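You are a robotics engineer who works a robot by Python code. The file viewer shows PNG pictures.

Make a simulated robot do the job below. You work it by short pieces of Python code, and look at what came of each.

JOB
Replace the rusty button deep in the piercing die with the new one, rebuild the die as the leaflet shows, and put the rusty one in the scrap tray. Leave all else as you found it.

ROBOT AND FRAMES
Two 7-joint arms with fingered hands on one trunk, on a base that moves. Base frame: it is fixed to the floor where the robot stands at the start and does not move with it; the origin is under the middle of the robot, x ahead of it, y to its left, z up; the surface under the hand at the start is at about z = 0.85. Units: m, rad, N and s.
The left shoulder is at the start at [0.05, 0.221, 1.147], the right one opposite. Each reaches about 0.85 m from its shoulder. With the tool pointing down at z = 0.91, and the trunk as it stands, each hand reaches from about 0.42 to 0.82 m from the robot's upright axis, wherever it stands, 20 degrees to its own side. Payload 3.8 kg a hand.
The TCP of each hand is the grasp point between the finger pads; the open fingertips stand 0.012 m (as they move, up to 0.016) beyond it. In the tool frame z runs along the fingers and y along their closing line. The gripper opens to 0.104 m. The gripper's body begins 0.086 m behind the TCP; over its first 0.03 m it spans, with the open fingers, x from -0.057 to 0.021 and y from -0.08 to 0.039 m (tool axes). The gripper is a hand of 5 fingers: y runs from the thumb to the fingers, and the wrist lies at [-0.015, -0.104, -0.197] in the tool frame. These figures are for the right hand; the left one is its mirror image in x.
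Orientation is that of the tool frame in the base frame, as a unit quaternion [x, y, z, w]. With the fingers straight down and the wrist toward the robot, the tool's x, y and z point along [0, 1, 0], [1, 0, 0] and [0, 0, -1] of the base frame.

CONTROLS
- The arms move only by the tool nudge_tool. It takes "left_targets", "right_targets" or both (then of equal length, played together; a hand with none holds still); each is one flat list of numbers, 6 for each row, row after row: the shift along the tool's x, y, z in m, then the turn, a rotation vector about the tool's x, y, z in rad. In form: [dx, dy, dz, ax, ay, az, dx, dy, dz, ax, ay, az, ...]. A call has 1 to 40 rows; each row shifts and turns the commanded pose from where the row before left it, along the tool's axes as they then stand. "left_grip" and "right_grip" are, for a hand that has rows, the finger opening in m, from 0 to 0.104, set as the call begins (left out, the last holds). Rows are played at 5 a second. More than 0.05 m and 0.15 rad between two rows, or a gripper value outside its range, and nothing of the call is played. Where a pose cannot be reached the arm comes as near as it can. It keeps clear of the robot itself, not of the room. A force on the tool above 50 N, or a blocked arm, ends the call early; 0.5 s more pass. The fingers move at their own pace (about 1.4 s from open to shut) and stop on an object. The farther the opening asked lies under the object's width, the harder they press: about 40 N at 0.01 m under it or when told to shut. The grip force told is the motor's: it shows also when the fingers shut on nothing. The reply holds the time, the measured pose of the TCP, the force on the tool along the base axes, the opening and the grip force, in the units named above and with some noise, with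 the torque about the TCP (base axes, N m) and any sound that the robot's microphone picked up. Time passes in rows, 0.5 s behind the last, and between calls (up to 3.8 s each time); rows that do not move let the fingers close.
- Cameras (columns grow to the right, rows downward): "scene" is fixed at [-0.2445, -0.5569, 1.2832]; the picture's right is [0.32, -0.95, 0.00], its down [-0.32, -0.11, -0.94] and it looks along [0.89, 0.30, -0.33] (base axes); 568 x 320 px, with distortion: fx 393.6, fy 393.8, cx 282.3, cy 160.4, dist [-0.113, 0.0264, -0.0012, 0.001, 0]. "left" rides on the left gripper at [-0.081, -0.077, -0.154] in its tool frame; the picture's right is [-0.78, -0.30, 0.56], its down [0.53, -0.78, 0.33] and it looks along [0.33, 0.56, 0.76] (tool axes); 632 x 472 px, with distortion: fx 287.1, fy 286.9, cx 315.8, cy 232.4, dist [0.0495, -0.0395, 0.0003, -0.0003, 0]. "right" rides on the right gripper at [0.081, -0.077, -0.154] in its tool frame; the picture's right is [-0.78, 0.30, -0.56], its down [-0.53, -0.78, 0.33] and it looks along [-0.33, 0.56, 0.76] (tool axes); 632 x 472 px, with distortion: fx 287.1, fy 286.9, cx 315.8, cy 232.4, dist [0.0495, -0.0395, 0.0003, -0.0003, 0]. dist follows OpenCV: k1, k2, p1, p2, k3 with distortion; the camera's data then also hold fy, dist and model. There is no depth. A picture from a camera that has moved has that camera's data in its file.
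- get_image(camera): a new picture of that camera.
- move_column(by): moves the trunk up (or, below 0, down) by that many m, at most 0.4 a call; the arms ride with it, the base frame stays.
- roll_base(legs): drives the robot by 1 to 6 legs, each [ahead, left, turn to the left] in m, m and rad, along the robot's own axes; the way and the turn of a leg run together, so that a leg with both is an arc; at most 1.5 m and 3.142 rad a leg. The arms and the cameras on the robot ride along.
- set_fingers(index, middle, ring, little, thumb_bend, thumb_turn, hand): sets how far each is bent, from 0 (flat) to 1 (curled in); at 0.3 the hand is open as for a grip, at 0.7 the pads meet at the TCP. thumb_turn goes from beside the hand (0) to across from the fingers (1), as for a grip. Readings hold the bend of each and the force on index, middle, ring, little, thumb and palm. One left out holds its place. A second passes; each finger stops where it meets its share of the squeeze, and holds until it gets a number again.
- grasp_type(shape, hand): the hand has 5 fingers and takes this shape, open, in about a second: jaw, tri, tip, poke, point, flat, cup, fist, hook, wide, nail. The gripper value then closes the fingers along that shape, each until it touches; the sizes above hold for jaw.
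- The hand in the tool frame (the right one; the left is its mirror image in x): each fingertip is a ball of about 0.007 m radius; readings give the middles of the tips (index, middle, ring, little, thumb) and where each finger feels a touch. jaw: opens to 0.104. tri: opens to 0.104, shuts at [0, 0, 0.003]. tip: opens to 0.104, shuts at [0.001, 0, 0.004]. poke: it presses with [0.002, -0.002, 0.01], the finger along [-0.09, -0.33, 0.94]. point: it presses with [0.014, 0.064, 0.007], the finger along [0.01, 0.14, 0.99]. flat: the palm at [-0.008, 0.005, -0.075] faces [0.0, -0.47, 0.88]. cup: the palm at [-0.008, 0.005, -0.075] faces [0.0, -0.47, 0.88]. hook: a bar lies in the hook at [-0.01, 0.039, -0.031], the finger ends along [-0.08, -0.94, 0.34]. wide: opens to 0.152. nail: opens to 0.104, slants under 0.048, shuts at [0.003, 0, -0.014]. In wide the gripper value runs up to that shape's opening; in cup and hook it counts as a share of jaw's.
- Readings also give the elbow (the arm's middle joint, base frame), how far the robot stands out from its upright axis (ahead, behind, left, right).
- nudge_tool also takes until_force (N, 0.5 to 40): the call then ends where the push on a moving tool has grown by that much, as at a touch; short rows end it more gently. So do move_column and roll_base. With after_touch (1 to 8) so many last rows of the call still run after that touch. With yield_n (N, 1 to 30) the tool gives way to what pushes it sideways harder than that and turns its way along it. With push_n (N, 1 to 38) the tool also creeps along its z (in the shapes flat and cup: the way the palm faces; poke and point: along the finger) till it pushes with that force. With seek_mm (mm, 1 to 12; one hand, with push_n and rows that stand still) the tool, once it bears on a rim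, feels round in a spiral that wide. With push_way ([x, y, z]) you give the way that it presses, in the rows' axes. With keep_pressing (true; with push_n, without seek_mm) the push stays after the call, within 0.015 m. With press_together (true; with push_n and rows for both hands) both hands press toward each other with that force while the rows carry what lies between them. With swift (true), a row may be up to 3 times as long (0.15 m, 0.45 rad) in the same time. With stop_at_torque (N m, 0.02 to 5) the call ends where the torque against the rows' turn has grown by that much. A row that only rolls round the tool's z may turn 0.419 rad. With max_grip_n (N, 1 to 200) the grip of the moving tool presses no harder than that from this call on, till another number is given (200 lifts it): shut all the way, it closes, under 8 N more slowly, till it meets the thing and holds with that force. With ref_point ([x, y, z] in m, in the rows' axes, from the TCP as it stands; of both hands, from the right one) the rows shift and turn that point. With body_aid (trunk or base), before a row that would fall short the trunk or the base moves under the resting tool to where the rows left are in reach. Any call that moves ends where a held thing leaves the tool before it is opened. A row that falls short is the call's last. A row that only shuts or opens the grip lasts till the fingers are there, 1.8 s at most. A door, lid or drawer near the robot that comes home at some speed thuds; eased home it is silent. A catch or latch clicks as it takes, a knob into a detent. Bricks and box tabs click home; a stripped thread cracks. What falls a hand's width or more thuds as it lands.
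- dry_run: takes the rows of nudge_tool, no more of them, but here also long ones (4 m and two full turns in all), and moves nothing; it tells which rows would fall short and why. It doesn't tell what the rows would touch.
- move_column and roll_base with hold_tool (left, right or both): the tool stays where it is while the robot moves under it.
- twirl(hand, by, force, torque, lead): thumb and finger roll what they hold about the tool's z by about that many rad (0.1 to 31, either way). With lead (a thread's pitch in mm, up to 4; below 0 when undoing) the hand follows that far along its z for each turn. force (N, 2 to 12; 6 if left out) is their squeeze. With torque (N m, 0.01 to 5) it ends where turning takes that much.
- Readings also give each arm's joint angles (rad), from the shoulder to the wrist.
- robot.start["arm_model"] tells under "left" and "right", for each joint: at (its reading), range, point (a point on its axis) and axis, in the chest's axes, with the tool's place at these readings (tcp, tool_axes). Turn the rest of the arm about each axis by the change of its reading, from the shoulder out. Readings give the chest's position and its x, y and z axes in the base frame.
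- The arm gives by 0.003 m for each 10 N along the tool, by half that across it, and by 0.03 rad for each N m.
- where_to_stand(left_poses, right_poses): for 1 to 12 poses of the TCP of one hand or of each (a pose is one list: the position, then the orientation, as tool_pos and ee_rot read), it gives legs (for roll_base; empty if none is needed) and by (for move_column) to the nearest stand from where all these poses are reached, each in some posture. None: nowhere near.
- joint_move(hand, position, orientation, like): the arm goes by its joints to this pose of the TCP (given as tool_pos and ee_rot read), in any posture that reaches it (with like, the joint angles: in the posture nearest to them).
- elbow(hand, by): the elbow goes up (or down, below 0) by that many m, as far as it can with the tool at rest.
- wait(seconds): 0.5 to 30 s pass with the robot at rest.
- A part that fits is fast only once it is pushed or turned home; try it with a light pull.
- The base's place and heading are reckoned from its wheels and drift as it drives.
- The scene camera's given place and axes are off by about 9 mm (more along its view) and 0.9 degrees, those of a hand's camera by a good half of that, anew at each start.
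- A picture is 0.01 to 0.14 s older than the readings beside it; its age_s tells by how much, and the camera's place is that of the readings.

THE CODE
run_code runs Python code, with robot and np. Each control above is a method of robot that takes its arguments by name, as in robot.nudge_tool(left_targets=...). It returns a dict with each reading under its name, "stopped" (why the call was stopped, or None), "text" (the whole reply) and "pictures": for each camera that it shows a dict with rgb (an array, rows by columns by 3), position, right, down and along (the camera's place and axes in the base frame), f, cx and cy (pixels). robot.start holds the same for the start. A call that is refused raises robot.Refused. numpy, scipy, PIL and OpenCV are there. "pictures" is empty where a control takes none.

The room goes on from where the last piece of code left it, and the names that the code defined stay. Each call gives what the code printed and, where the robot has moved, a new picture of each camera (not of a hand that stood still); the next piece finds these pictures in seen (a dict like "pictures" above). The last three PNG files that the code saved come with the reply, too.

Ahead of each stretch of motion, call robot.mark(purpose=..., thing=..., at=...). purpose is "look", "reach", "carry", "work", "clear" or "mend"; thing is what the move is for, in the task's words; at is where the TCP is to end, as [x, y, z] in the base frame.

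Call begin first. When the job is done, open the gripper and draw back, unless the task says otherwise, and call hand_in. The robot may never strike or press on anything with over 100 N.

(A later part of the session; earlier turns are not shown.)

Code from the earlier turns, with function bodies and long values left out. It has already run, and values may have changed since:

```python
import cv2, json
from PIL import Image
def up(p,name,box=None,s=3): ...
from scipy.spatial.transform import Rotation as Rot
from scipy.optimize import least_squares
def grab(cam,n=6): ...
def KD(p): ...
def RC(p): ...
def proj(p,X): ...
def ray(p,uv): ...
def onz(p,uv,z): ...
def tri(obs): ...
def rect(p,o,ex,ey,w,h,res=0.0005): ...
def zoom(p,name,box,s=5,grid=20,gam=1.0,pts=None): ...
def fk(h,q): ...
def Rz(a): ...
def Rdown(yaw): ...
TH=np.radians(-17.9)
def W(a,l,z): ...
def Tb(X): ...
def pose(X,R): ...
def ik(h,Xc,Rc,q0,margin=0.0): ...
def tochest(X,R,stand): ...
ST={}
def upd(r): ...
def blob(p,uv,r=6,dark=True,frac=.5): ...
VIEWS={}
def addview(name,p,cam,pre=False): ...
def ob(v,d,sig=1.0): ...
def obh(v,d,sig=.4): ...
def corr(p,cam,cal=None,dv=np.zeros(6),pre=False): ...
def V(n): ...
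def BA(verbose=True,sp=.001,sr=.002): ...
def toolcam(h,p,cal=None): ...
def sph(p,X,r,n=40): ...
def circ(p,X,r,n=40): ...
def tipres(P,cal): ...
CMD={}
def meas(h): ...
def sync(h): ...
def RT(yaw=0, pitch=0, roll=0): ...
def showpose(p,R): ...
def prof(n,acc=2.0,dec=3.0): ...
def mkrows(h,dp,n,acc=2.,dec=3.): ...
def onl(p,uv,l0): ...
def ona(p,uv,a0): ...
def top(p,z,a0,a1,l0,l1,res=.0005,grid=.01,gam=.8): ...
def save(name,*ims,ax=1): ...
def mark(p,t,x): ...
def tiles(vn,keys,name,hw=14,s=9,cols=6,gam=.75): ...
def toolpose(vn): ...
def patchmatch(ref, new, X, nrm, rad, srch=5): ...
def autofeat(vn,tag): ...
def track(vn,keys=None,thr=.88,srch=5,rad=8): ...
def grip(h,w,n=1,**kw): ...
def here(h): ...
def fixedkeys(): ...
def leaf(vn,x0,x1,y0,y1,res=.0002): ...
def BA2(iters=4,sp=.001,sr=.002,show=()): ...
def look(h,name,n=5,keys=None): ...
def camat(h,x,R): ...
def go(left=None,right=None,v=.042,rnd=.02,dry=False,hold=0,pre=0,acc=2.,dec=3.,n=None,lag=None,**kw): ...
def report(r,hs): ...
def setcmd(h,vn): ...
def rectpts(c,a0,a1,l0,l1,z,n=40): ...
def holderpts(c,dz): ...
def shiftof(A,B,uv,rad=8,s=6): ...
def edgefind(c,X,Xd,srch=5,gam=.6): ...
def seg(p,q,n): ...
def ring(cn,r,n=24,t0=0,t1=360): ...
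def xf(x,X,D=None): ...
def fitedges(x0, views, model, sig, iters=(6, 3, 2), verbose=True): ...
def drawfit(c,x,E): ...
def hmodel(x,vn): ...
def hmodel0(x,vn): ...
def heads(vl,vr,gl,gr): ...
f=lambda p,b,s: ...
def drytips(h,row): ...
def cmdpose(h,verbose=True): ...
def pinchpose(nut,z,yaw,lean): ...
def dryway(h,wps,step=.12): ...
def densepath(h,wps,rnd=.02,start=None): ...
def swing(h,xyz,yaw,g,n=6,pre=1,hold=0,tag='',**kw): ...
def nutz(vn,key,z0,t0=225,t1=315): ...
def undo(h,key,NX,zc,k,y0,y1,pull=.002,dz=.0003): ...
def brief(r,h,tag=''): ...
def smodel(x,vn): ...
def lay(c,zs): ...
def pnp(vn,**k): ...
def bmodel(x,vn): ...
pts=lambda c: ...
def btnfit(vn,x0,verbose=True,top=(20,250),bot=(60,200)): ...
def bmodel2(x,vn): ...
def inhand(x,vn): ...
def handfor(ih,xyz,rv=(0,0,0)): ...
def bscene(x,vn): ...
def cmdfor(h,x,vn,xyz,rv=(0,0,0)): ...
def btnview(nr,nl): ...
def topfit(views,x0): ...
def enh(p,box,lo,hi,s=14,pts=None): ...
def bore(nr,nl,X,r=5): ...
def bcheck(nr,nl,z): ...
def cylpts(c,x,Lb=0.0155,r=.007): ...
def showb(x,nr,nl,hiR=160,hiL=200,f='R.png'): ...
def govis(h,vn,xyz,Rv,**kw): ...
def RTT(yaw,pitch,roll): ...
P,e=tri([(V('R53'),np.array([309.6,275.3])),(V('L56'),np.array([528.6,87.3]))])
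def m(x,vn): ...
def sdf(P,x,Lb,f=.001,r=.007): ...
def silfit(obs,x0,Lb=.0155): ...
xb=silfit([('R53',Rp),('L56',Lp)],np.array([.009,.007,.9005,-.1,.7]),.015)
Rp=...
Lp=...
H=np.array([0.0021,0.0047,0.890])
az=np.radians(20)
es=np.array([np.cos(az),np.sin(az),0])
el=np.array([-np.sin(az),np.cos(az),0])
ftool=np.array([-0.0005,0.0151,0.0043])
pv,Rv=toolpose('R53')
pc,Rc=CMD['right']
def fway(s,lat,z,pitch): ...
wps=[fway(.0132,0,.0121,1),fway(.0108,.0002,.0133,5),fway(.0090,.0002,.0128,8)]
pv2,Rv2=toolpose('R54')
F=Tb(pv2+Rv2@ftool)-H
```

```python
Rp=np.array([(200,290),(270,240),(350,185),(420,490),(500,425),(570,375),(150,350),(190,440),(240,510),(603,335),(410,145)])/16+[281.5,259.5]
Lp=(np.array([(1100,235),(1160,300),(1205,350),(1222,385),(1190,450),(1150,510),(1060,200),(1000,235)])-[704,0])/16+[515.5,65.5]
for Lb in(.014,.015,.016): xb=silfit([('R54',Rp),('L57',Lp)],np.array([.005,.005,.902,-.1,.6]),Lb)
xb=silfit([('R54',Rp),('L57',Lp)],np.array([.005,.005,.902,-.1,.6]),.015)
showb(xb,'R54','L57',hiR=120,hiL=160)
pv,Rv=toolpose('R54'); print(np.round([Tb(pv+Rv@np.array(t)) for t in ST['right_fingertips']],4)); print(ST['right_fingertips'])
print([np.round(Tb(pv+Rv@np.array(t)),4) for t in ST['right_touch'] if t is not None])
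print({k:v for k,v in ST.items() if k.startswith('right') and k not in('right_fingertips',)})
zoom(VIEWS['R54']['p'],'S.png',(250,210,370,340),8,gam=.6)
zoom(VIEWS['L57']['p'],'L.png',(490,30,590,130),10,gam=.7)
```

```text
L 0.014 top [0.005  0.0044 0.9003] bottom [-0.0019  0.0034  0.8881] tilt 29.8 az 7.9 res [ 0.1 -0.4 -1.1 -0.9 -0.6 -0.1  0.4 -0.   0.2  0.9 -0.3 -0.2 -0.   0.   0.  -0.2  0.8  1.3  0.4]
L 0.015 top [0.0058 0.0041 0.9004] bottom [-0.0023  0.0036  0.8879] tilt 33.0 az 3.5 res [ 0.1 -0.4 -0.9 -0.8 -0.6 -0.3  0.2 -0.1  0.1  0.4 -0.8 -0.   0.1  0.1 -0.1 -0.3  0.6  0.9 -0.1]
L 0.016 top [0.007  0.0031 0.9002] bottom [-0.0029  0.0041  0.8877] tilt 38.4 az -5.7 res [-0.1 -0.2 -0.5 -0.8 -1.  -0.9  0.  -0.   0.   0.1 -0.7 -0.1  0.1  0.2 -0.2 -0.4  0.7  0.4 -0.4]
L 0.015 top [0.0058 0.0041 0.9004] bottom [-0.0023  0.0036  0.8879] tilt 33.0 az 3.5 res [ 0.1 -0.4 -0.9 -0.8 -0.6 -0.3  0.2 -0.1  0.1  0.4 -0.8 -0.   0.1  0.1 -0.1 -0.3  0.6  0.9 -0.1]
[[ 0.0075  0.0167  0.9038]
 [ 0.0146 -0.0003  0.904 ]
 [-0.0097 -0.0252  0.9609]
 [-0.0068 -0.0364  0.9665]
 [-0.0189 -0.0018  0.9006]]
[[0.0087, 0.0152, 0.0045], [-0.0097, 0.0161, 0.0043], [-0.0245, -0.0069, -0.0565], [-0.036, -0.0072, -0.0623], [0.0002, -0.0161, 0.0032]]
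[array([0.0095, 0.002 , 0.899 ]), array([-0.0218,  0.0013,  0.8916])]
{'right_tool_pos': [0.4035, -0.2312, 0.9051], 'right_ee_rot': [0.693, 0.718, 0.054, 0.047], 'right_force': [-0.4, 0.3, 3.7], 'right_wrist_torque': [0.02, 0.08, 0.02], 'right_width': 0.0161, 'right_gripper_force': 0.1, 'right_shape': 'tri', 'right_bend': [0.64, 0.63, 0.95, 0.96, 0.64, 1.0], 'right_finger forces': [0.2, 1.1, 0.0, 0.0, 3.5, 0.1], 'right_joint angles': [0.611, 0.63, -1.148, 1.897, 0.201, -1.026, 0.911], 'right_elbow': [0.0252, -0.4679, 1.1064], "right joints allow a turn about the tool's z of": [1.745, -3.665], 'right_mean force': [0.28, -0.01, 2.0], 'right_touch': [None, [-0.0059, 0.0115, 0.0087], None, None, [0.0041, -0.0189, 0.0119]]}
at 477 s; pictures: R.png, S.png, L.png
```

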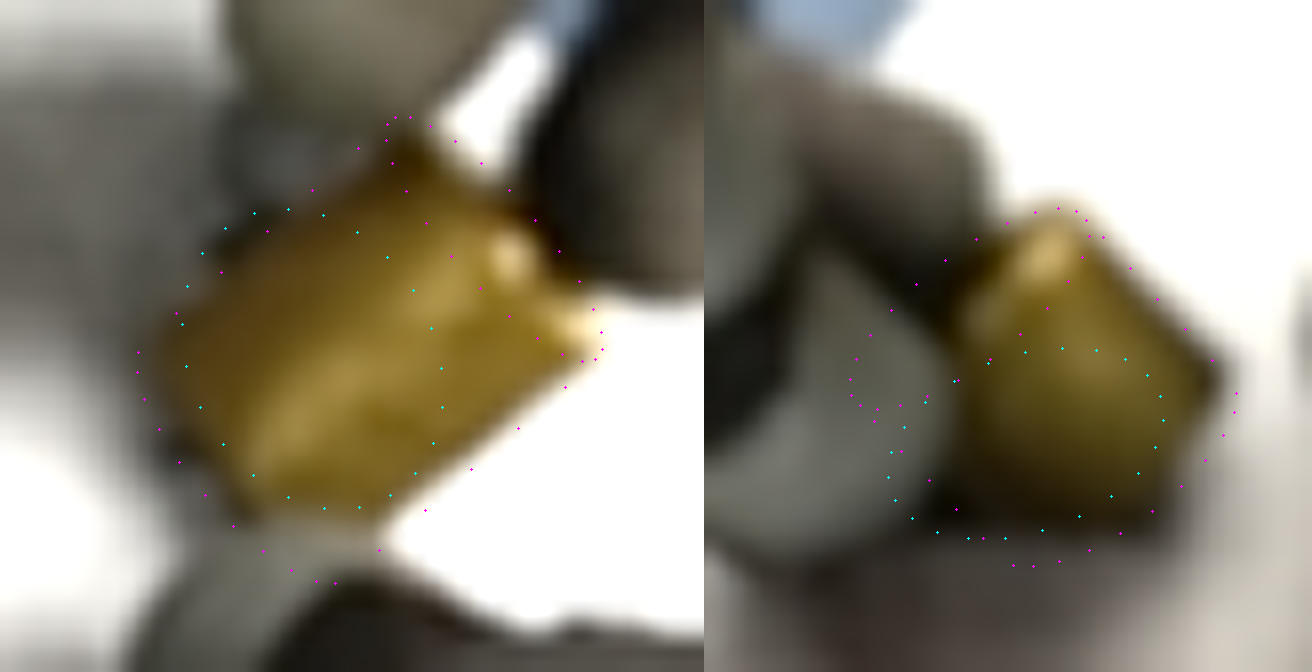

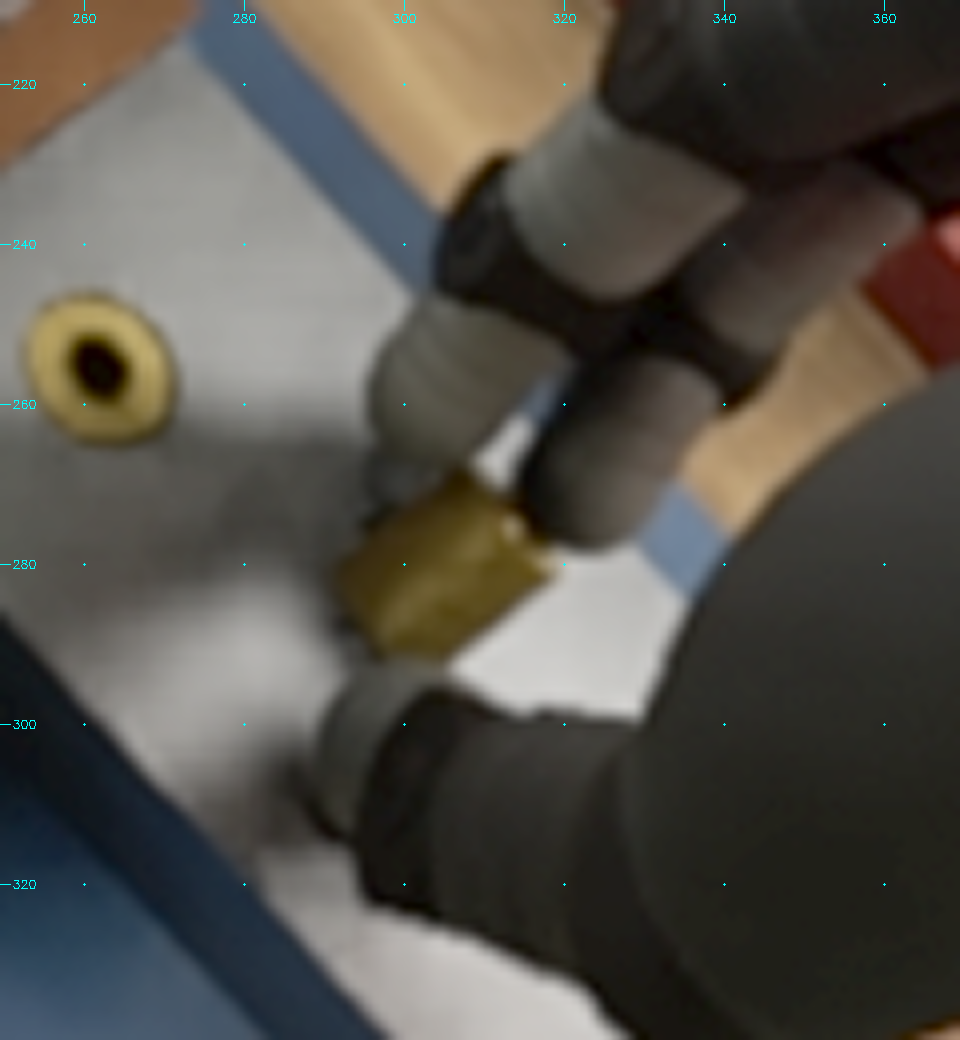

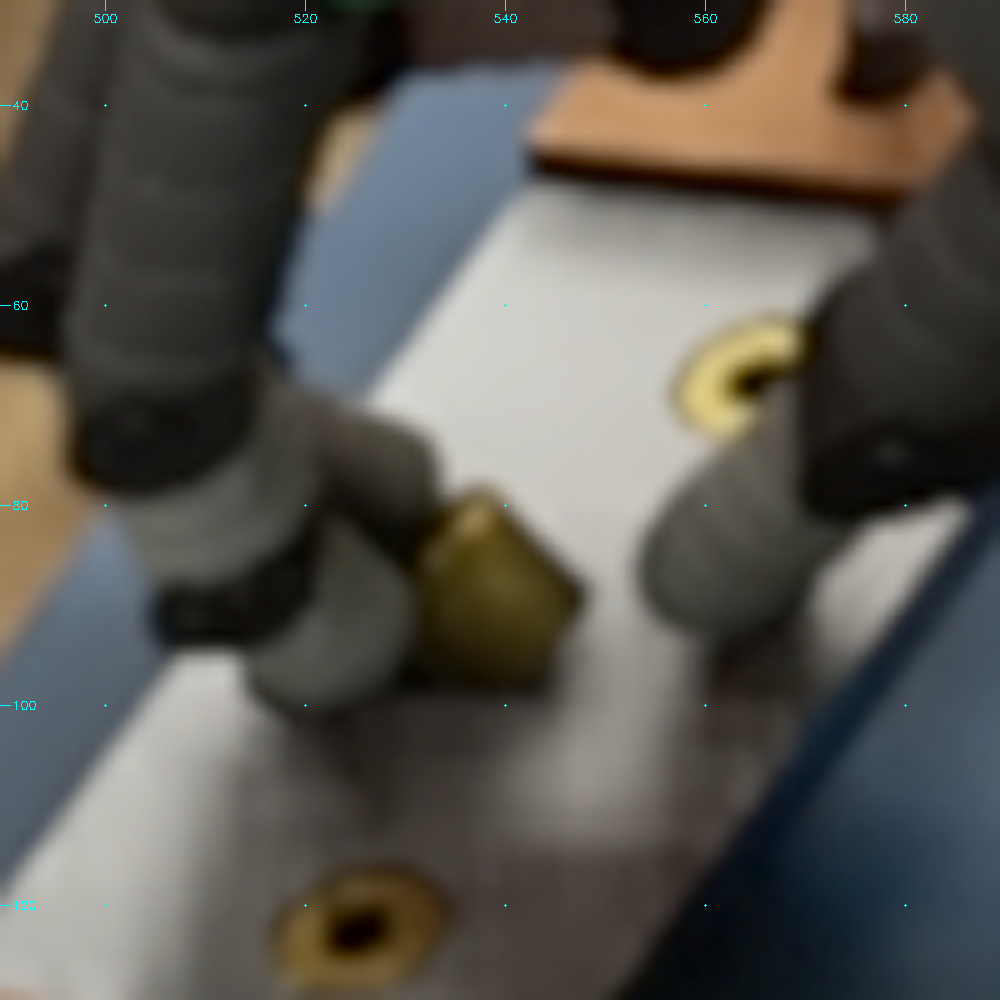

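```python
def silfit2(obs,x0,Lb=.0155,touch=None,f=.0008,rim=True,r=.007):
    rays=[]
    for vn,uv in obs:
        c=V(vn); d=ray(c,np.array(uv,float)); t0=np.linalg.norm(W(*x0[:3])-c['position']); t=t0+np.linspace(-.03,.03,241)
        rays.append(c['position']+d[:,None,:]*t[None,:,None])
    Pp=np.concatenate(rays); t=np.linspace(0,2*np.pi,180); Rim=np.array([W(H[0]+.0072*np.cos(k),H[1]+.0072*np.sin(k),.89) for k in t])
    def F(x):
        o=[sdf(Pp,x,Lb,f,r).min(1)*1000-x[5],[x[5]/.5]]
        if touch is not None: o.append(sdf(np.array([W(*touch)]),x,Lb,f,r)*1000)
        if rim: s=sdf(Rim,x,Lb,f,r)*1000; o.append([s[:90].min(),s[90:].min()])
        return np.concatenate(o)
    s=least_squares(F,np.r_[x0[:5],0],x_scale=[.001]*3+[.1]*2+[1],loss='soft_l1',f_scale=.4)
    x=np.r_[s.x[:5],0]; n=Rot.from_rotvec(x[3:6]).as_matrix()[:,2]
    print('L',Lb,'top',np.round(x[:3],4),'bottom',np.round(x[:3]-n*Lb,4),'tilt',round(np.degrees(np.arccos(n[2])),1),'az',round(np.degrees(np.arctan2(n[1],n[0])),1),'bias',round(s.x[5],2),'cost',round(s.cost,2),'res',np.round(s.fun,1)); return x
for Lb in(.014,.015,.016):
  for r_ in (.0065,.007):
    xb=silfit2([('R54',Rp),('L57',Lp)],np.array([.008,.003,.899,0,.95]),Lb,touch=(0.0095,0.002,0.899),r=r_)
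xb=silfit2([('R54',Rp),('L57',Lp)],np.array([.008,.003,.899,0,.95]),.015,touch=(0.0095,0.002,0.899))
showb(xb,'R54','L57',hiR=120,hiL=160)
```

```text
L 0.014 top [0.0064 0.0038 0.8992] bottom [-0.0053  0.0046  0.8915] tilt 56.9 az -4.0 bias 0.28 cost 4.81 res [ 0.  -0.3 -0.7 -0.6 -0.4 -0.   0.3  1.   1.3  0.9 -0.4  0.4 -0.6 -1.4 -0.3  0.7  1.6  1.1  1.1  0.6  2.6 -0.7 -1.1]
L 0.014 top [0.0077 0.0009 0.8962] bottom [-0.0043  0.0076  0.8938] tilt 80.0 az -29.1 bias 0.08 cost 3.91 res [-1.2 -1.8 -0.4  0.  -1.7 -0.8  0.9  0.2  0.2  0.5  0.7 -0.  -0.1 -0.2 -0.   0.4  1.5  0.8 -0.1  0.2  1.5 -0.6 -1. ]
L 0.015 top [0.0071 0.0033 0.8999] bottom [-0.005   0.0051  0.8912] tilt 54.6 az -8.2 bias 0.14 cost 3.79 res [-0.1 -0.2 -0.4 -0.3 -0.4 -0.3  0.7  1.4  1.5  0.4 -0.6  0.3 -0.3 -0.8 -0.4  0.8  1.8  0.6  0.5  0.3  1.6 -0.7 -1.1]
L 0.015 top [0.0078 0.0012 0.8973] bottom [-0.0053  0.0078  0.8939] tilt 76.8 az -26.7 bias -0.1 cost 3.65 res [-1.4 -1.6 -0.4  0.3 -1.2 -0.9  0.7  0.1  0.   0.4  0.5 -0.  -0.2 -0.3 -0.4  0.2  1.4  0.5 -0.2 -0.2  1.6 -0.9 -1.2]
L 0.016 top [0.0054 0.0037 0.9024] bottom [-0.004   0.0051  0.8895] tilt 36.4 az -8.4 bias -0.12 cost 1.29 res [-0.1 -0.1 -0.2  0.2 -0.1 -0.2  0.2  0.1  0.2  0.2 -0.3 -0.5 -0.1  0.1 -0.2 -0.6  0.7  0.3 -0.2 -0.2 -0.2 -0.9 -1.3]
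L 0.016 top [0.0078 0.0033 0.8993] bottom [-0.0054  0.0048  0.8903] tilt 56.1 az -6.2 bias -0.14 cost 3.85 res [-0.1 -0.3 -0.6 -0.6 -0.6 -0.3 -0.   0.8  0.9  0.2 -0.9  0.5 -0.3 -0.9 -0.7  0.5  1.4  0.7  0.3 -0.3  1.4 -1.3 -1.9]
L 0.015 top [0.0078 0.0012 0.8973] bottom [-0.0053  0.0078  0.8939] tilt 76.8 az -26.7 bias -0.1 cost 3.65 res [-1.4 -1.6 -0.4  0.3 -1.2 -0.9  0.7  0.1  0.   0.4  0.5 -0.  -0.2 -0.3 -0.4  0.2  1.4  0.5 -0.2 -0.2  1.6 -0.9 -1.2]
at 477 s; pictures: R.png
```

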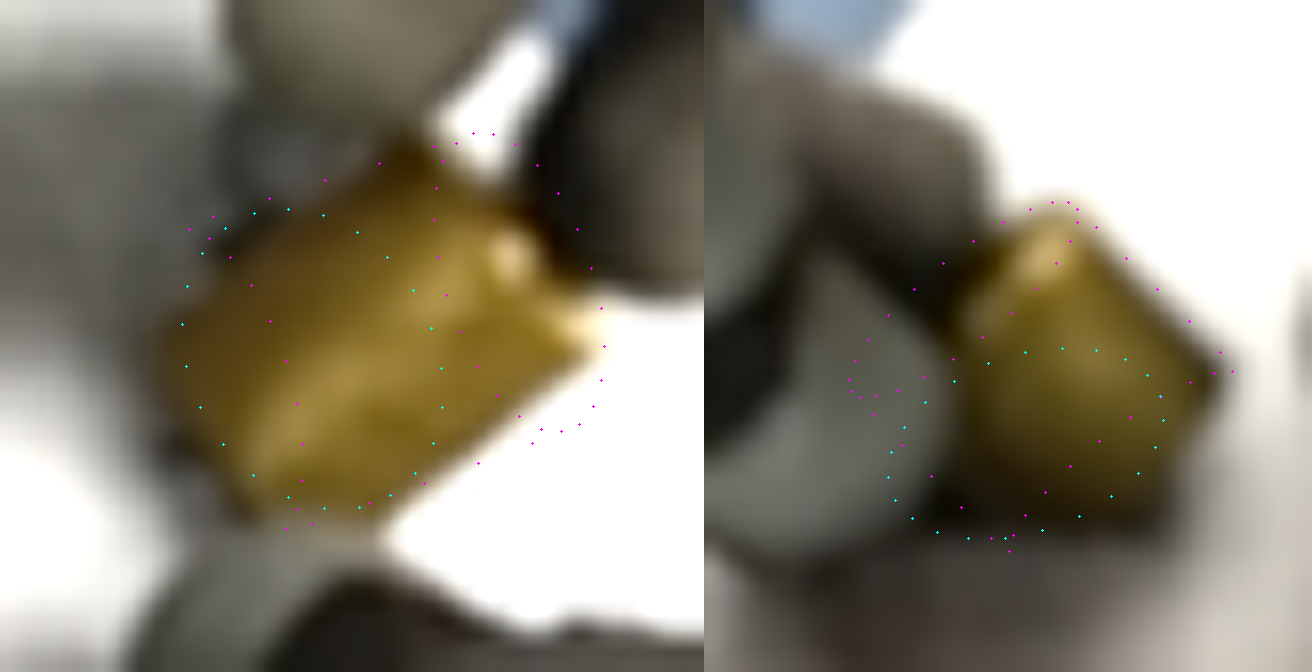

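```python
O54=[('R54',Rp),('L57',Lp)]
O53=[('R53',np.array([(420,490),(470,430),(520,385),(180,305),(250,250),(300,195),(135,400),(140,470),(185,525),(555,330),(535,230),(480,150),(400,135)])/16+[281.5,259.5]),('L56',(np.array([(1030,275),(1090,320),(1150,365),(1168,400),(975,238),(920,270),(860,300),(815,350)])-[704,0])/16+[515.5,65.5])]
O51=[('R51',np.array([(400,470),(470,440),(540,405),(240,210),(320,165),(160,300),(150,380),(190,460),(610,300),(590,200),(440,120)])/16+[281.5,259.5]),('L54',(np.array([(1120,270),(1145,335),(1168,400),(1100,195),(1020,200),(930,225),(835,300),(860,385)])-[704,0])/16+[515.5,65.5])]
import io,contextlib
for r_,Lb in((.006,.016),(.0062,.017),(.0065,.016),(.0065,.017),(.007,.016)):
    print('r',r_)
    x54=silfit2(O54,np.array([.0054,.0037,.9024,0.1,.63]),Lb,touch=(0.0095,0.002,0.899),r=r_,rim=False)
    x53=silfit2(O53,np.array([.008,.007,.902,-.2,.55]),Lb,r=r_,rim=False)
    x51=silfit2(O51,np.array([.004,.005,.904,0,.24]),Lb,r=r_,rim=False)
```

```text
r 0.006
L 0.016 top [0.0057 0.0036 0.9021] bottom [-0.0042  0.005   0.8895] tilt 38.5 az -8.4 bias 0.23 cost 0.57 res [ 0.1  0.1  0.   0.3 -0.  -0.   0.2  0.   0.1  0.1 -0.1 -0.2  0.1  0.2 -0.2 -0.6  0.6  0.3 -0.3  0.5  0.1]
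L 0.016 top [0.0078 0.0078 0.9021] bottom [-0.0003  0.0046  0.8886] tilt 32.7 az 21.4 bias 0.25 cost 0.8 res [ 0.3  0.   0.2  0.5 -0.1 -0.1 -0.3  0.2  0.1 -0.1  0.1  0.8 -0.1 -0.2 -0.1  0.1  0.1  0.1 -0.9 -0.1  0.2  0.5]
L 0.016 top [0.0054 0.005  0.904 ] bottom [-0.0004  0.0063  0.8891] tilt 21.9 az -12.8 bias 0.62 cost 1.69 res [ 0.  -0.  -0.3 -0.2  0.2 -0.3  0.4  0.4 -0.6 -0.3 -0.1  0.1  0.  -0.1  0.9  0.1  0.7  1.4  0.2  1.2]
r 0.0062
L 0.017 top [0.0065 0.0033 0.902 ] bottom [-0.0051  0.0055  0.8897] tilt 44.0 az -11.0 bias -0.01 cost 0.47 res [-0.   0.1  0.1  0.4  0.  -0.1 -0.1  0.  -0.  -0.   0.1 -0.   0.1  0.1 -0.3 -0.8  0.5  0.1 -0.3 -0.   0.1]
L 0.017 top [0.0082 0.0077 0.9019] bottom [-0.0003  0.0041  0.8876] tilt 33.0 az 23.0 bias -0.0 cost 0.77 res [ 0.2 -0.   0.2  0.8  0.1  0.  -0.3 -0.  -0.2 -0.2 -0.1  0.7 -0.1  0.1  0.1  0.1 -0.1  0.2 -0.9 -0.3  0.  -0. ]
L 0.017 top [0.0054 0.0051 0.9045] bottom [-0.0005  0.0062  0.8886] tilt 20.7 az -10.6 bias 0.34 cost 1.42 res [ 0.1  0.1 -0.2 -0.   0.3 -0.5  0.2  0.1 -0.8 -0.5 -0.1  0.1  0.1 -0.1  0.9 -0.1  0.5  1.3  0.3  0.7]
r 0.0065
L 0.016 top [0.0058 0.0037 0.9018] bottom [-0.0038  0.0047  0.889 ] tilt 37.2 az -6.2 bias -0.07 cost 0.57 res [ 0.1 -0.  -0.2 -0.  -0.2 -0.1  0.1  0.   0.1  0.2 -0.4 -0.2  0.   0.2 -0.2 -0.5  0.6  0.4 -0.2 -0.1  0.1]
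L 0.016 top [0.0082 0.0075 0.9012] bottom [0.0002 0.0043 0.8877] tilt 32.5 az 21.4 bias -0.01 cost 0.75 res [ 0.  -0.3 -0.1  0.4 -0.3 -0.2 -0.4  0.2  0.1 -0.3  0.2  0.9  0.  -0.1  0.   0.2  0.2  0.2 -0.7 -0.1  0.1 -0. ]
L 0.016 top [0.0054 0.0049 0.9039] bottom [-0.0003  0.0063  0.8891] tilt 21.7 az -13.8 bias 0.2 cost 1.48 res [-0.  -0.1 -0.4 -0.3  0.1 -0.2  0.6  0.6 -0.5 -0.2 -0.2  0.  -0.  -0.1  0.9  0.2  0.8  1.4  0.1  0.4]
r 0.0065
L 0.017 top [0.0066 0.0032 0.9017] bottom [-0.0049  0.0053  0.8894] tilt 43.4 az -10.1 bias -0.16 cost 0.49 res [-0.1 -0.  -0.   0.2 -0.1 -0.2 -0.1  0.1  0.1  0.  -0.1 -0.   0.1  0.1 -0.4 -0.7  0.5  0.1 -0.3 -0.3  0.1]
L 0.017 top [0.008  0.0078 0.902 ] bottom [-0.0001  0.0041  0.8876] tilt 31.7 az 24.6 bias -0.21 cost 0.75 res [ 0.1 -0.1  0.2  0.6 -0.1 -0.1 -0.3  0.  -0.2 -0.2 -0.1  0.7 -0.2 -0.1  0.   0.1 -0.   0.1 -0.8 -0.3  0.  -0.4]
L 0.017 top [0.0048 0.0055 0.9047] bottom [-0.      0.0058  0.8884] tilt 16.7 az -4.6 bias 0.12 cost 1.28 res [-0.   0.  -0.2 -0.   0.2 -0.4  0.2  0.2 -0.7 -0.5 -0.3 -0.   0.  -0.   0.8 -0.   0.5  1.4  0.3  0.2]
r 0.007
L 0.016 top [0.0059 0.0036 0.9014] bottom [-0.0032  0.0044  0.8883] tilt 34.7 az -5.1 bias -0.37 cost 0.98 res [ 0.  -0.1 -0.3 -0.3 -0.4 -0.4  0.2  0.   0.1  0.3 -0.5 -0.3  0.1  0.3 -0.1 -0.4  0.7  0.5 -0.2 -0.7  0.1]
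L 0.016 top [0.0078 0.0079 0.902 ] bottom [0.     0.0047 0.8884] tilt 31.6 az 21.9 bias -0.43 cost 1.1 res [ 0.1 -0.2 -0.   0.1 -0.6 -0.5 -0.3  0.4  0.3 -0.3  0.2  0.9 -0.2 -0.3 -0.2  0.   0.1  0.  -0.6 -0.   0.2 -0.9]
L 0.016 top [0.0055 0.0047 0.9037] bottom [0.0002 0.006  0.8886] tilt 19.9 az -13.2 bias -0.09 cost 1.59 res [-0.3 -0.4 -0.7 -0.4  0.  -0.1  0.7  0.6 -0.6 -0.2 -0.3 -0.1 -0.  -0.1  0.8  0.2  0.8  1.2 -0.2 -0.2]
at 477 s; pictures: none, as the robot has not moved
```

```python
HG=np.array([-0.0028,0.005,0.890]); axs=np.array([np.sin(np.radians(8)),np.cos(np.radians(8)),0])
mt=np.array([-0.0097,0.0151,0.0041])
pv,Rv=toolpose('R54'); M0=Tb(pv+Rv@mt); print(M0)
def arcM(deg,dd=0):
    v=Rot.from_rotvec(-axs*np.radians(deg)).apply(M0-HG); return HG+v*(1+dd/np.linalg.norm(v))
def arcgo(vn,degs,dd=0,dz=0,n=5):
    pv,Rv=toolpose(vn); Mn=Tb(pv+Rv@mt); q=np.array(here('right'))
    w=[(tuple(q+arcM(d,dd)-Mn+[0,0,dz]),None) for d in degs]; print([np.round(k[0],4) for k in w])
    return go(right=w,n=n,rnd=.001,hold=1)
def bshow(nr,nl):
    pR=look('right',nr,10); pL=look('left',nl,10); pv,Rv=toolpose(nr)
    print('middle',np.round(Tb(pv+Rv@mt),4),'tips',ST['right_fingertips'],[np.round(Tb(pv+Rv@np.array(t)),4) for t in ST['right_touch'] if t is not None])
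    c=V(nr); a=enh(pR,(276,256,332,308),0,170,12,circ(c,W(*H),.007,24))
    c=V(nl); b_=enh(pL,(514,58,564,110),0,200,12,circ(c,W(*H),.007,24))
    Image.fromarray(np.hstack([a,b_])).save('R.png')
r=arcgo('R54',(5,10,15),dd=-.0003,dz=.0005)
bshow('R55','L58'); print(arcM(15,-.0003))
```

```text
[ 0.0136 -0.0006  0.9041]
[array([-0.0058,  0.0032,  0.9065]), array([-0.0071,  0.0034,  0.9078]), array([-0.0086,  0.0036,  0.9089])]
t 478.7 stopped: None
   right_touch : [None, [-0.0067, 0.0136, 0.0102], None, None, None]
  right [-0.0094  0.0034  0.9106] roll 0.2 pitch 8.1 yaw 19.9 | meas-cmd mm [-0.8 -0.2  1.7] elbow [-0.29 -0.34  1.11]
     F [ 1.7 -0.2  0.5] T [ 0.02 -0.02  0.  ] w 0.0165 g 0.1 ff [0.0, 2.4, 0.0, 0.0, 0.0, 0.0]
R55 n 23 rms 0.24 dv [ 0.1  0.5  0.4 -0.  -0.9  0.9] tool [-0.0081  0.0035  0.9094] roll 0.3 pitch 8.0 yaw 19.8
L58 n 21 rms 0.33 dv [-0.8 -0.2  0.1 -0.6  1.9  1. ] tool [-0.0194  0.2719  1.0454] roll 0.2 pitch -0.1 yaw -25.1
middle [ 0.0098 -0.0003  0.9074] tips [[0.0087, 0.0152, 0.0045], [-0.0097, 0.0161, 0.0043], [-0.0245, -0.0069, -0.0565], [-0.036, -0.0072, -0.0623], [0.0002, -0.0161, 0.0032]] [array([0.0082, 0.0024, 0.9012])]
[0.0093 0.0001 0.9077]
at 479 s; pictures: scene, right, R.png
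```

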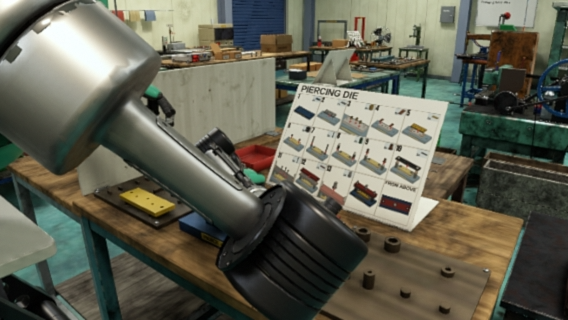

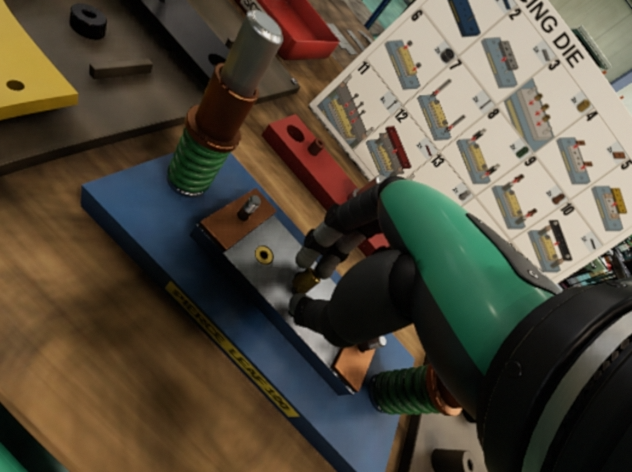

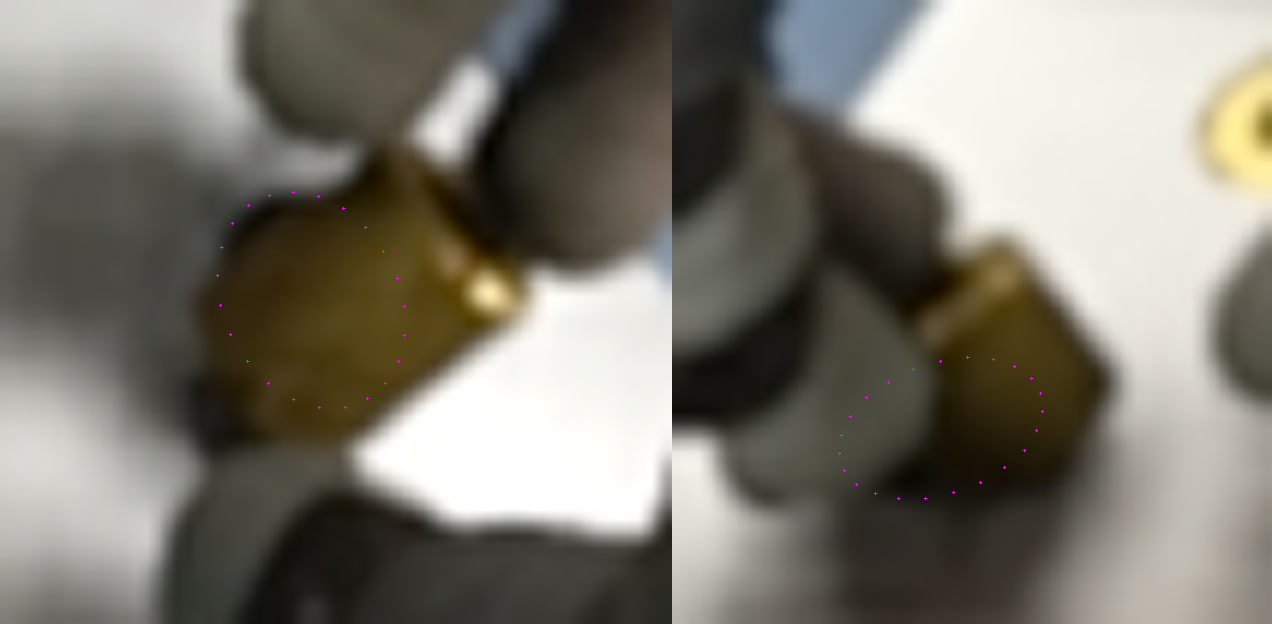

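```python
Rq=np.array([(300,205),(350,175),(370,445),(440,385),(500,335),(195,315),(215,380),(250,435),(530,295),(400,140)])/12+[275.5,255.5]
Lq=(np.array([(1040,275),(1080,330),(1112,378),(1085,435),(1005,235),(960,260)])-[672,0])/12+[513.5,57.5]
x55=silfit2([('R55',Rq),('L58',Lq)],np.array([.004,.003,.903,0.1,.5]),.0165,touch=(0.0082,0.0024,0.9012),r=.0064,rim=False)
x54=silfit2(O54,np.array([.0054,.0037,.9024,0.1,.63]),.0165,touch=(0.0095,0.002,0.899),r=.0064,rim=False)
showb(x55,'R55','L58',hiR=120,hiL=160)
print(r['text'])
```

```text
L 0.0165 top [0.0031 0.0039 0.9038] bottom [-0.0038  0.003   0.8888] tilt 25.2 az 7.3 bias 0.07 cost 0.67 res [ 0.5 -0.1  0.2  0.2  0.3  0.3 -0.2  0.1  0.  -0.  -0.1 -0.  -0.  -0.4  0.2 -1.1  0.1 -0.2]
L 0.0165 top [0.0061 0.0035 0.902 ] bottom [-0.0045  0.0051  0.8894] tilt 40.3 az -8.7 bias -0.08 cost 0.45 res [ 0.   0.  -0.1  0.2 -0.1 -0.1  0.   0.1  0.1  0.1 -0.2 -0.2  0.   0.1 -0.3 -0.7  0.6  0.2 -0.2 -0.2  0.1]
time_s: 478.7
left_tool_pos: [0.4726, 0.0287, 1.045]
left_ee_rot: [0.917, 0.399, 0.002, -0.001]
left_force: [0.3, 0.1, 0.4]
left_wrist_torque: [0.02, -0.01, 0.01]
left_width: 0.0731
left_gripper_force: 0.2
left_shape: tri
left_bend: [0.43, 0.43, 0.95, 0.96, 0.41, 0.99]
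left_finger forces: [0.0, 0.0, 0.0, 0.0, 0.0, 0.0]
left_fingertips: [[-0.0091, 0.0421, 0.0042], [0.008, 0.0431, 0.0037], [0.0252, -0.0074, -0.0551], [0.0362, -0.0086, -0.062], [-0.0001, -0.0431, 0.004]]
left_joint angles: [1.206, 1.379, -1.363, 2.145, 1.157, -0.867, 0.435]
left_elbow: [0.2262, 0.3846, 1.2816]
right_tool_pos: [0.4001, -0.2299, 0.9106]
right_ee_rot: [0.693, 0.718, 0.052, 0.048]
right_force: [1.6, -0.7, 0.5]
right_wrist_torque: [0.01, -0.02, 0.0]
right_width: 0.0165
right_gripper_force: 0.1
right_shape: tri
right_bend: [0.63, 0.63, 0.95, 0.96, 0.64, 1.0]
right_finger forces: [0.0, 2.4, 0.0, 0.0, 0.0, 0.0]
right_fingertips: [[0.0087, 0.0152, 0.0045], [-0.0097, 0.0161, 0.0043], [-0.0245, -0.0069, -0.0565], [-0.036, -0.0072, -0.0623], [0.0002, -0.0161, 0.0032]]
right_touch: [-, [-0.0067, 0.0136, 0.0102], -, -, -]
right_joint angles: [0.607, 0.635, -1.147, 1.918, 0.195, -1.042, 0.915]
right_elbow: [0.0232, -0.4699, 1.1071]
right joints allow a turn about the tool's z of: [1.745, -3.665]
trunk travel left (down, up): [-0.377, 0.08]
robot x, y, heading: [-0.017, -0.0634, -0.316]
stands out: [0.511, 0.351, 0.571, 0.444]
chest position: [-0.0426, -0.0562, 1.3072]
chest axes: [[0.9513, -0.3077, -0.0184], [0.3078, 0.9515, -0.0001], [0.0175, -0.0056, 0.9998]]
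at 479 s; pictures: R.png
```

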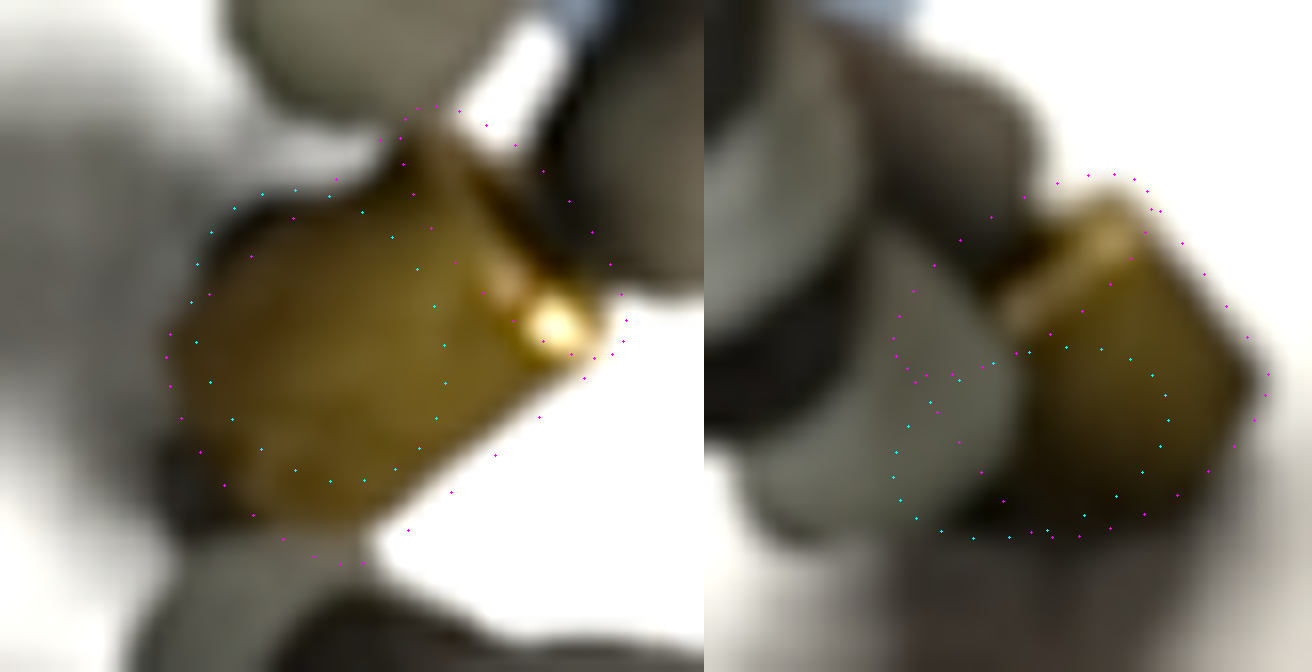

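```python
r=arcgo('R55',(20,25,29),dd=-.0002,dz=0,n=5)
bshow('R56','L59'); print(arcM(29,-.0002))
```

```text
[array([-0.0107,  0.0041,  0.9104]), array([-0.0124,  0.0044,  0.9113]), array([-0.0138,  0.0046,  0.9119])]
t 480.1 stopped: None
  right [-0.0151  0.0035  0.9121] roll 0.3 pitch 8.0 yaw 19.9 | meas-cmd mm [-1.4 -1.   0.2] elbow [-0.3  -0.34  1.1 ]
     F [-0.4  0.4  1. ] T [-0.01  0.02  0.  ] w 0.0162 g 0.0 ff [0.1, 0.0, 0.1, 0.1, 0.1, 0.0]
R56 n 23 rms 0.24 dv [-0.3  0.9 -0.1 -0.9 -0.3 -1.1] tool [-0.0143  0.0048  0.9114] roll 0.4 pitch 8.0 yaw 19.9
L59 n 21 rms 0.33 dv [-0.6 -0.4  0.1 -0.9  1.7  0.9] tool [-0.0196  0.2717  1.0455] roll 0.2 pitch -0.1 yaw -25.0
middle [0.0036 0.001  0.9094] tips [[0.0087, 0.0152, 0.0045], [-0.0091, 0.0147, 0.003], [-0.0245, -0.0069, -0.0565], [-0.036, -0.0072, -0.0623], [0.0007, -0.0172, 0.0027]] [array([0.0019, 0.0036, 0.9031])]
[0.0047 0.0007 0.9104]
at 480 s; pictures: scene, right, R.png
```

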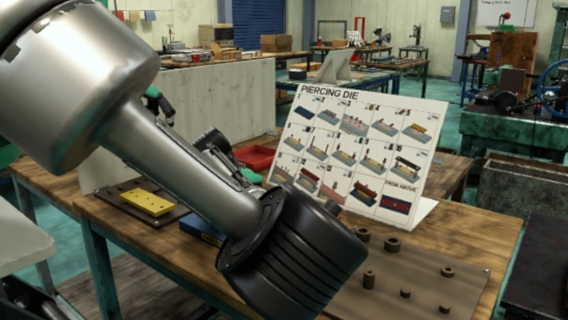

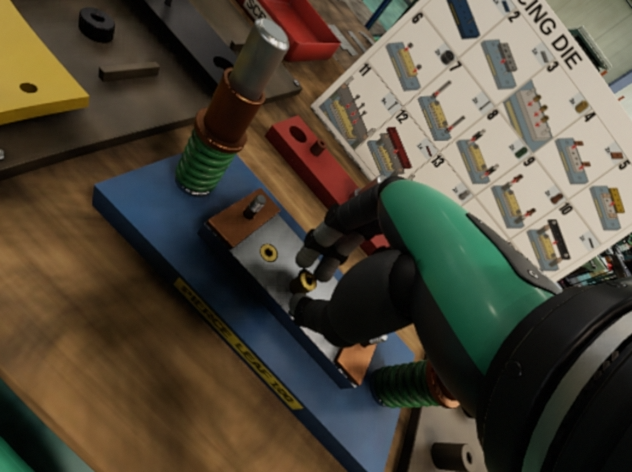

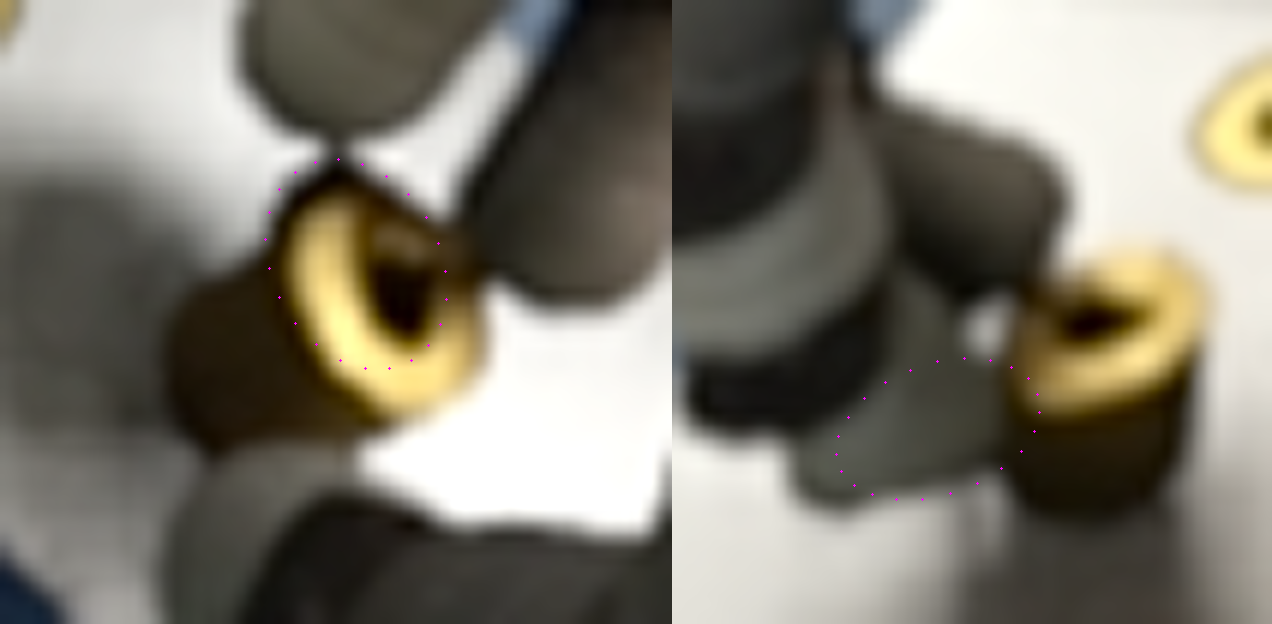

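```python
pR=look('right','R57',20); pL=look('left','L60',20)
P,e=tri([(V('R57'),np.array([307.6,280.2])),(V('L60'),np.array([549.8,85.0]))]); print(Tb(P),e)
def cyl2(c,x,Lb=.016,r=.0065): return drawfit(c,x,cylpts(c,x,Lb,r))
def showb(x,nr,nl,hiR=170,hiL=200,Lb=.016,r=.0065,f='R.png',bl=(522,62,566,108)):
    o=[]
    for vn,box,hi in((nr,(282,256,326,302),hiR),(nl,bl,hiL)):
        c=V(vn); a=enh(VIEWS[vn]['p'],box,0,hi,16,cyl2(c,x,Lb,r))
        for u,v in circ(c,W(*H),.0069,24): cv2.circle(a,(int((u-box[0]+.5)*16),int((v-box[1]+.5)*16)),1,(0,255,255),-1)
        o.append(a)
    Image.fromarray(np.hstack(o)).save(f)
xb=np.r_[Tb(P),0,0,0]; showb(xb,'R57','L60')
bore('R57','L60',(-0.008,0.0378,0.89)); bore('R57','L60',(-0.008,-0.0286,0.89))
```

```text
R57 n 23 rms 0.25 dv [-0.4  1.  -0.1 -0.7 -0.2 -1.1] tool [-0.0143  0.0048  0.9113] roll 0.4 pitch 8.0 yaw 19.9
L60 n 21 rms 0.33 dv [-0.6 -0.4  0.1 -0.9  1.7  0.9] tool [-0.0196  0.2717  1.0455] roll 0.2 pitch -0.1 yaw -25.0
[-0.0112  0.0058  0.906 ] [array([ 0.2, -0.1]), array([0.1, 0.2])]
R57 L60 [-0.0081  0.0382  0.8904] [array([ 0.2, -0. ]), array([0.1, 0.1])] [array([268.2, 252.2]), array([525.7, 122.9])]
R57 L60 [-0.0076 -0.0289  0.8896] [array([ 0.1, -0. ]), array([0. , 0.1])] [array([328.2, 318.3]), array([565.9,  67.4])]
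at 480 s; pictures: R.png
```

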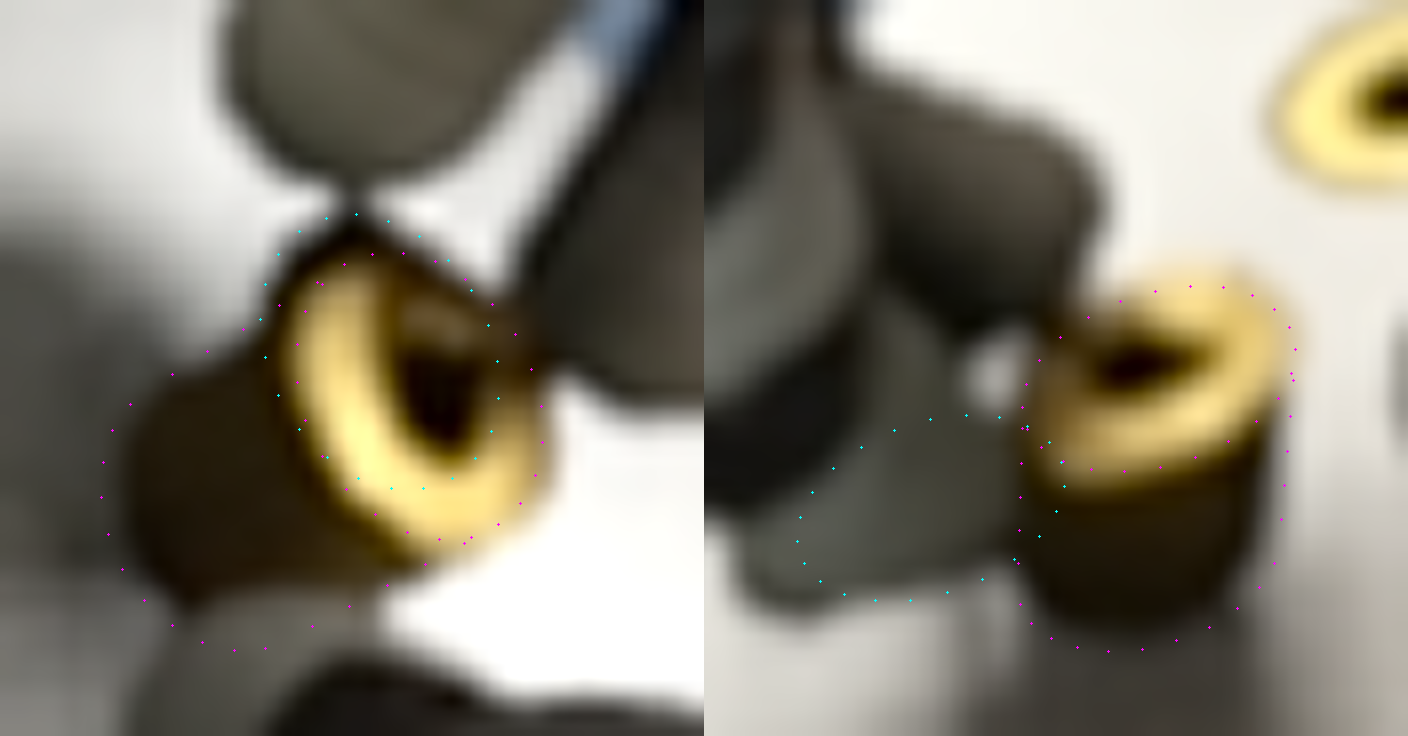

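```python
Rg=RT(20,3.5,1.0); cg=np.array([-0.0004,0.0012,0.004])
BT=np.array([-0.0111,0.0057,0.9057])
tgt=Tb(W(BT[0],BT[1],BT[2]-0.0027)-Rg@cg); print(tgt)
r=govis('right','R57',tuple(tgt),Rg,n=4,hold=1)
pR=look('right','R58',10); pL=look('left','L61',10)
pv,Rv=toolpose('R58'); print('button top in tool',(W(*BT)-pv)@Rv, ST['right_fingertips'])
showb(xb,'R58','L61')
```

```text
[-0.0126  0.0055  0.9069]
t 481.2 stopped: None
  right [-0.0133  0.0054  0.9078] roll 0.9 pitch 3.7 yaw 20.2 | meas-cmd mm [-1.3  0.1  0.3] elbow [-0.29 -0.33  1.11]
     F [-0.4 -0.5 -0.3] T [-0.03  0.05  0.  ] w 0.0161 g 0.1 ff [0.0, 0.0, 0.0, 0.1, 0.0, 0.0]
R58 n 26 rms 0.32 dv [ 0.  -0.1  0.9 -0.3  1.  -0.2] tool [-0.0115  0.0058  0.9073] roll 1.0 pitch 3.7 yaw 20.1
L61 n 21 rms 0.34 dv [-0.7 -0.2  0.4 -0.5  1.5  1.2] tool [-0.0195  0.2718  1.0454] roll 0.2 pitch -0.1 yaw -25.1
button top in tool [-0.0002  0.0003  0.0016] [[0.0087, 0.0152, 0.0045], [-0.0088, 0.015, 0.0047], [-0.0245, -0.0069, -0.0565], [-0.036, -0.0072, -0.0623], [0.0007, -0.0172, 0.0027]]
at 481 s; pictures: scene, right, R.png
```

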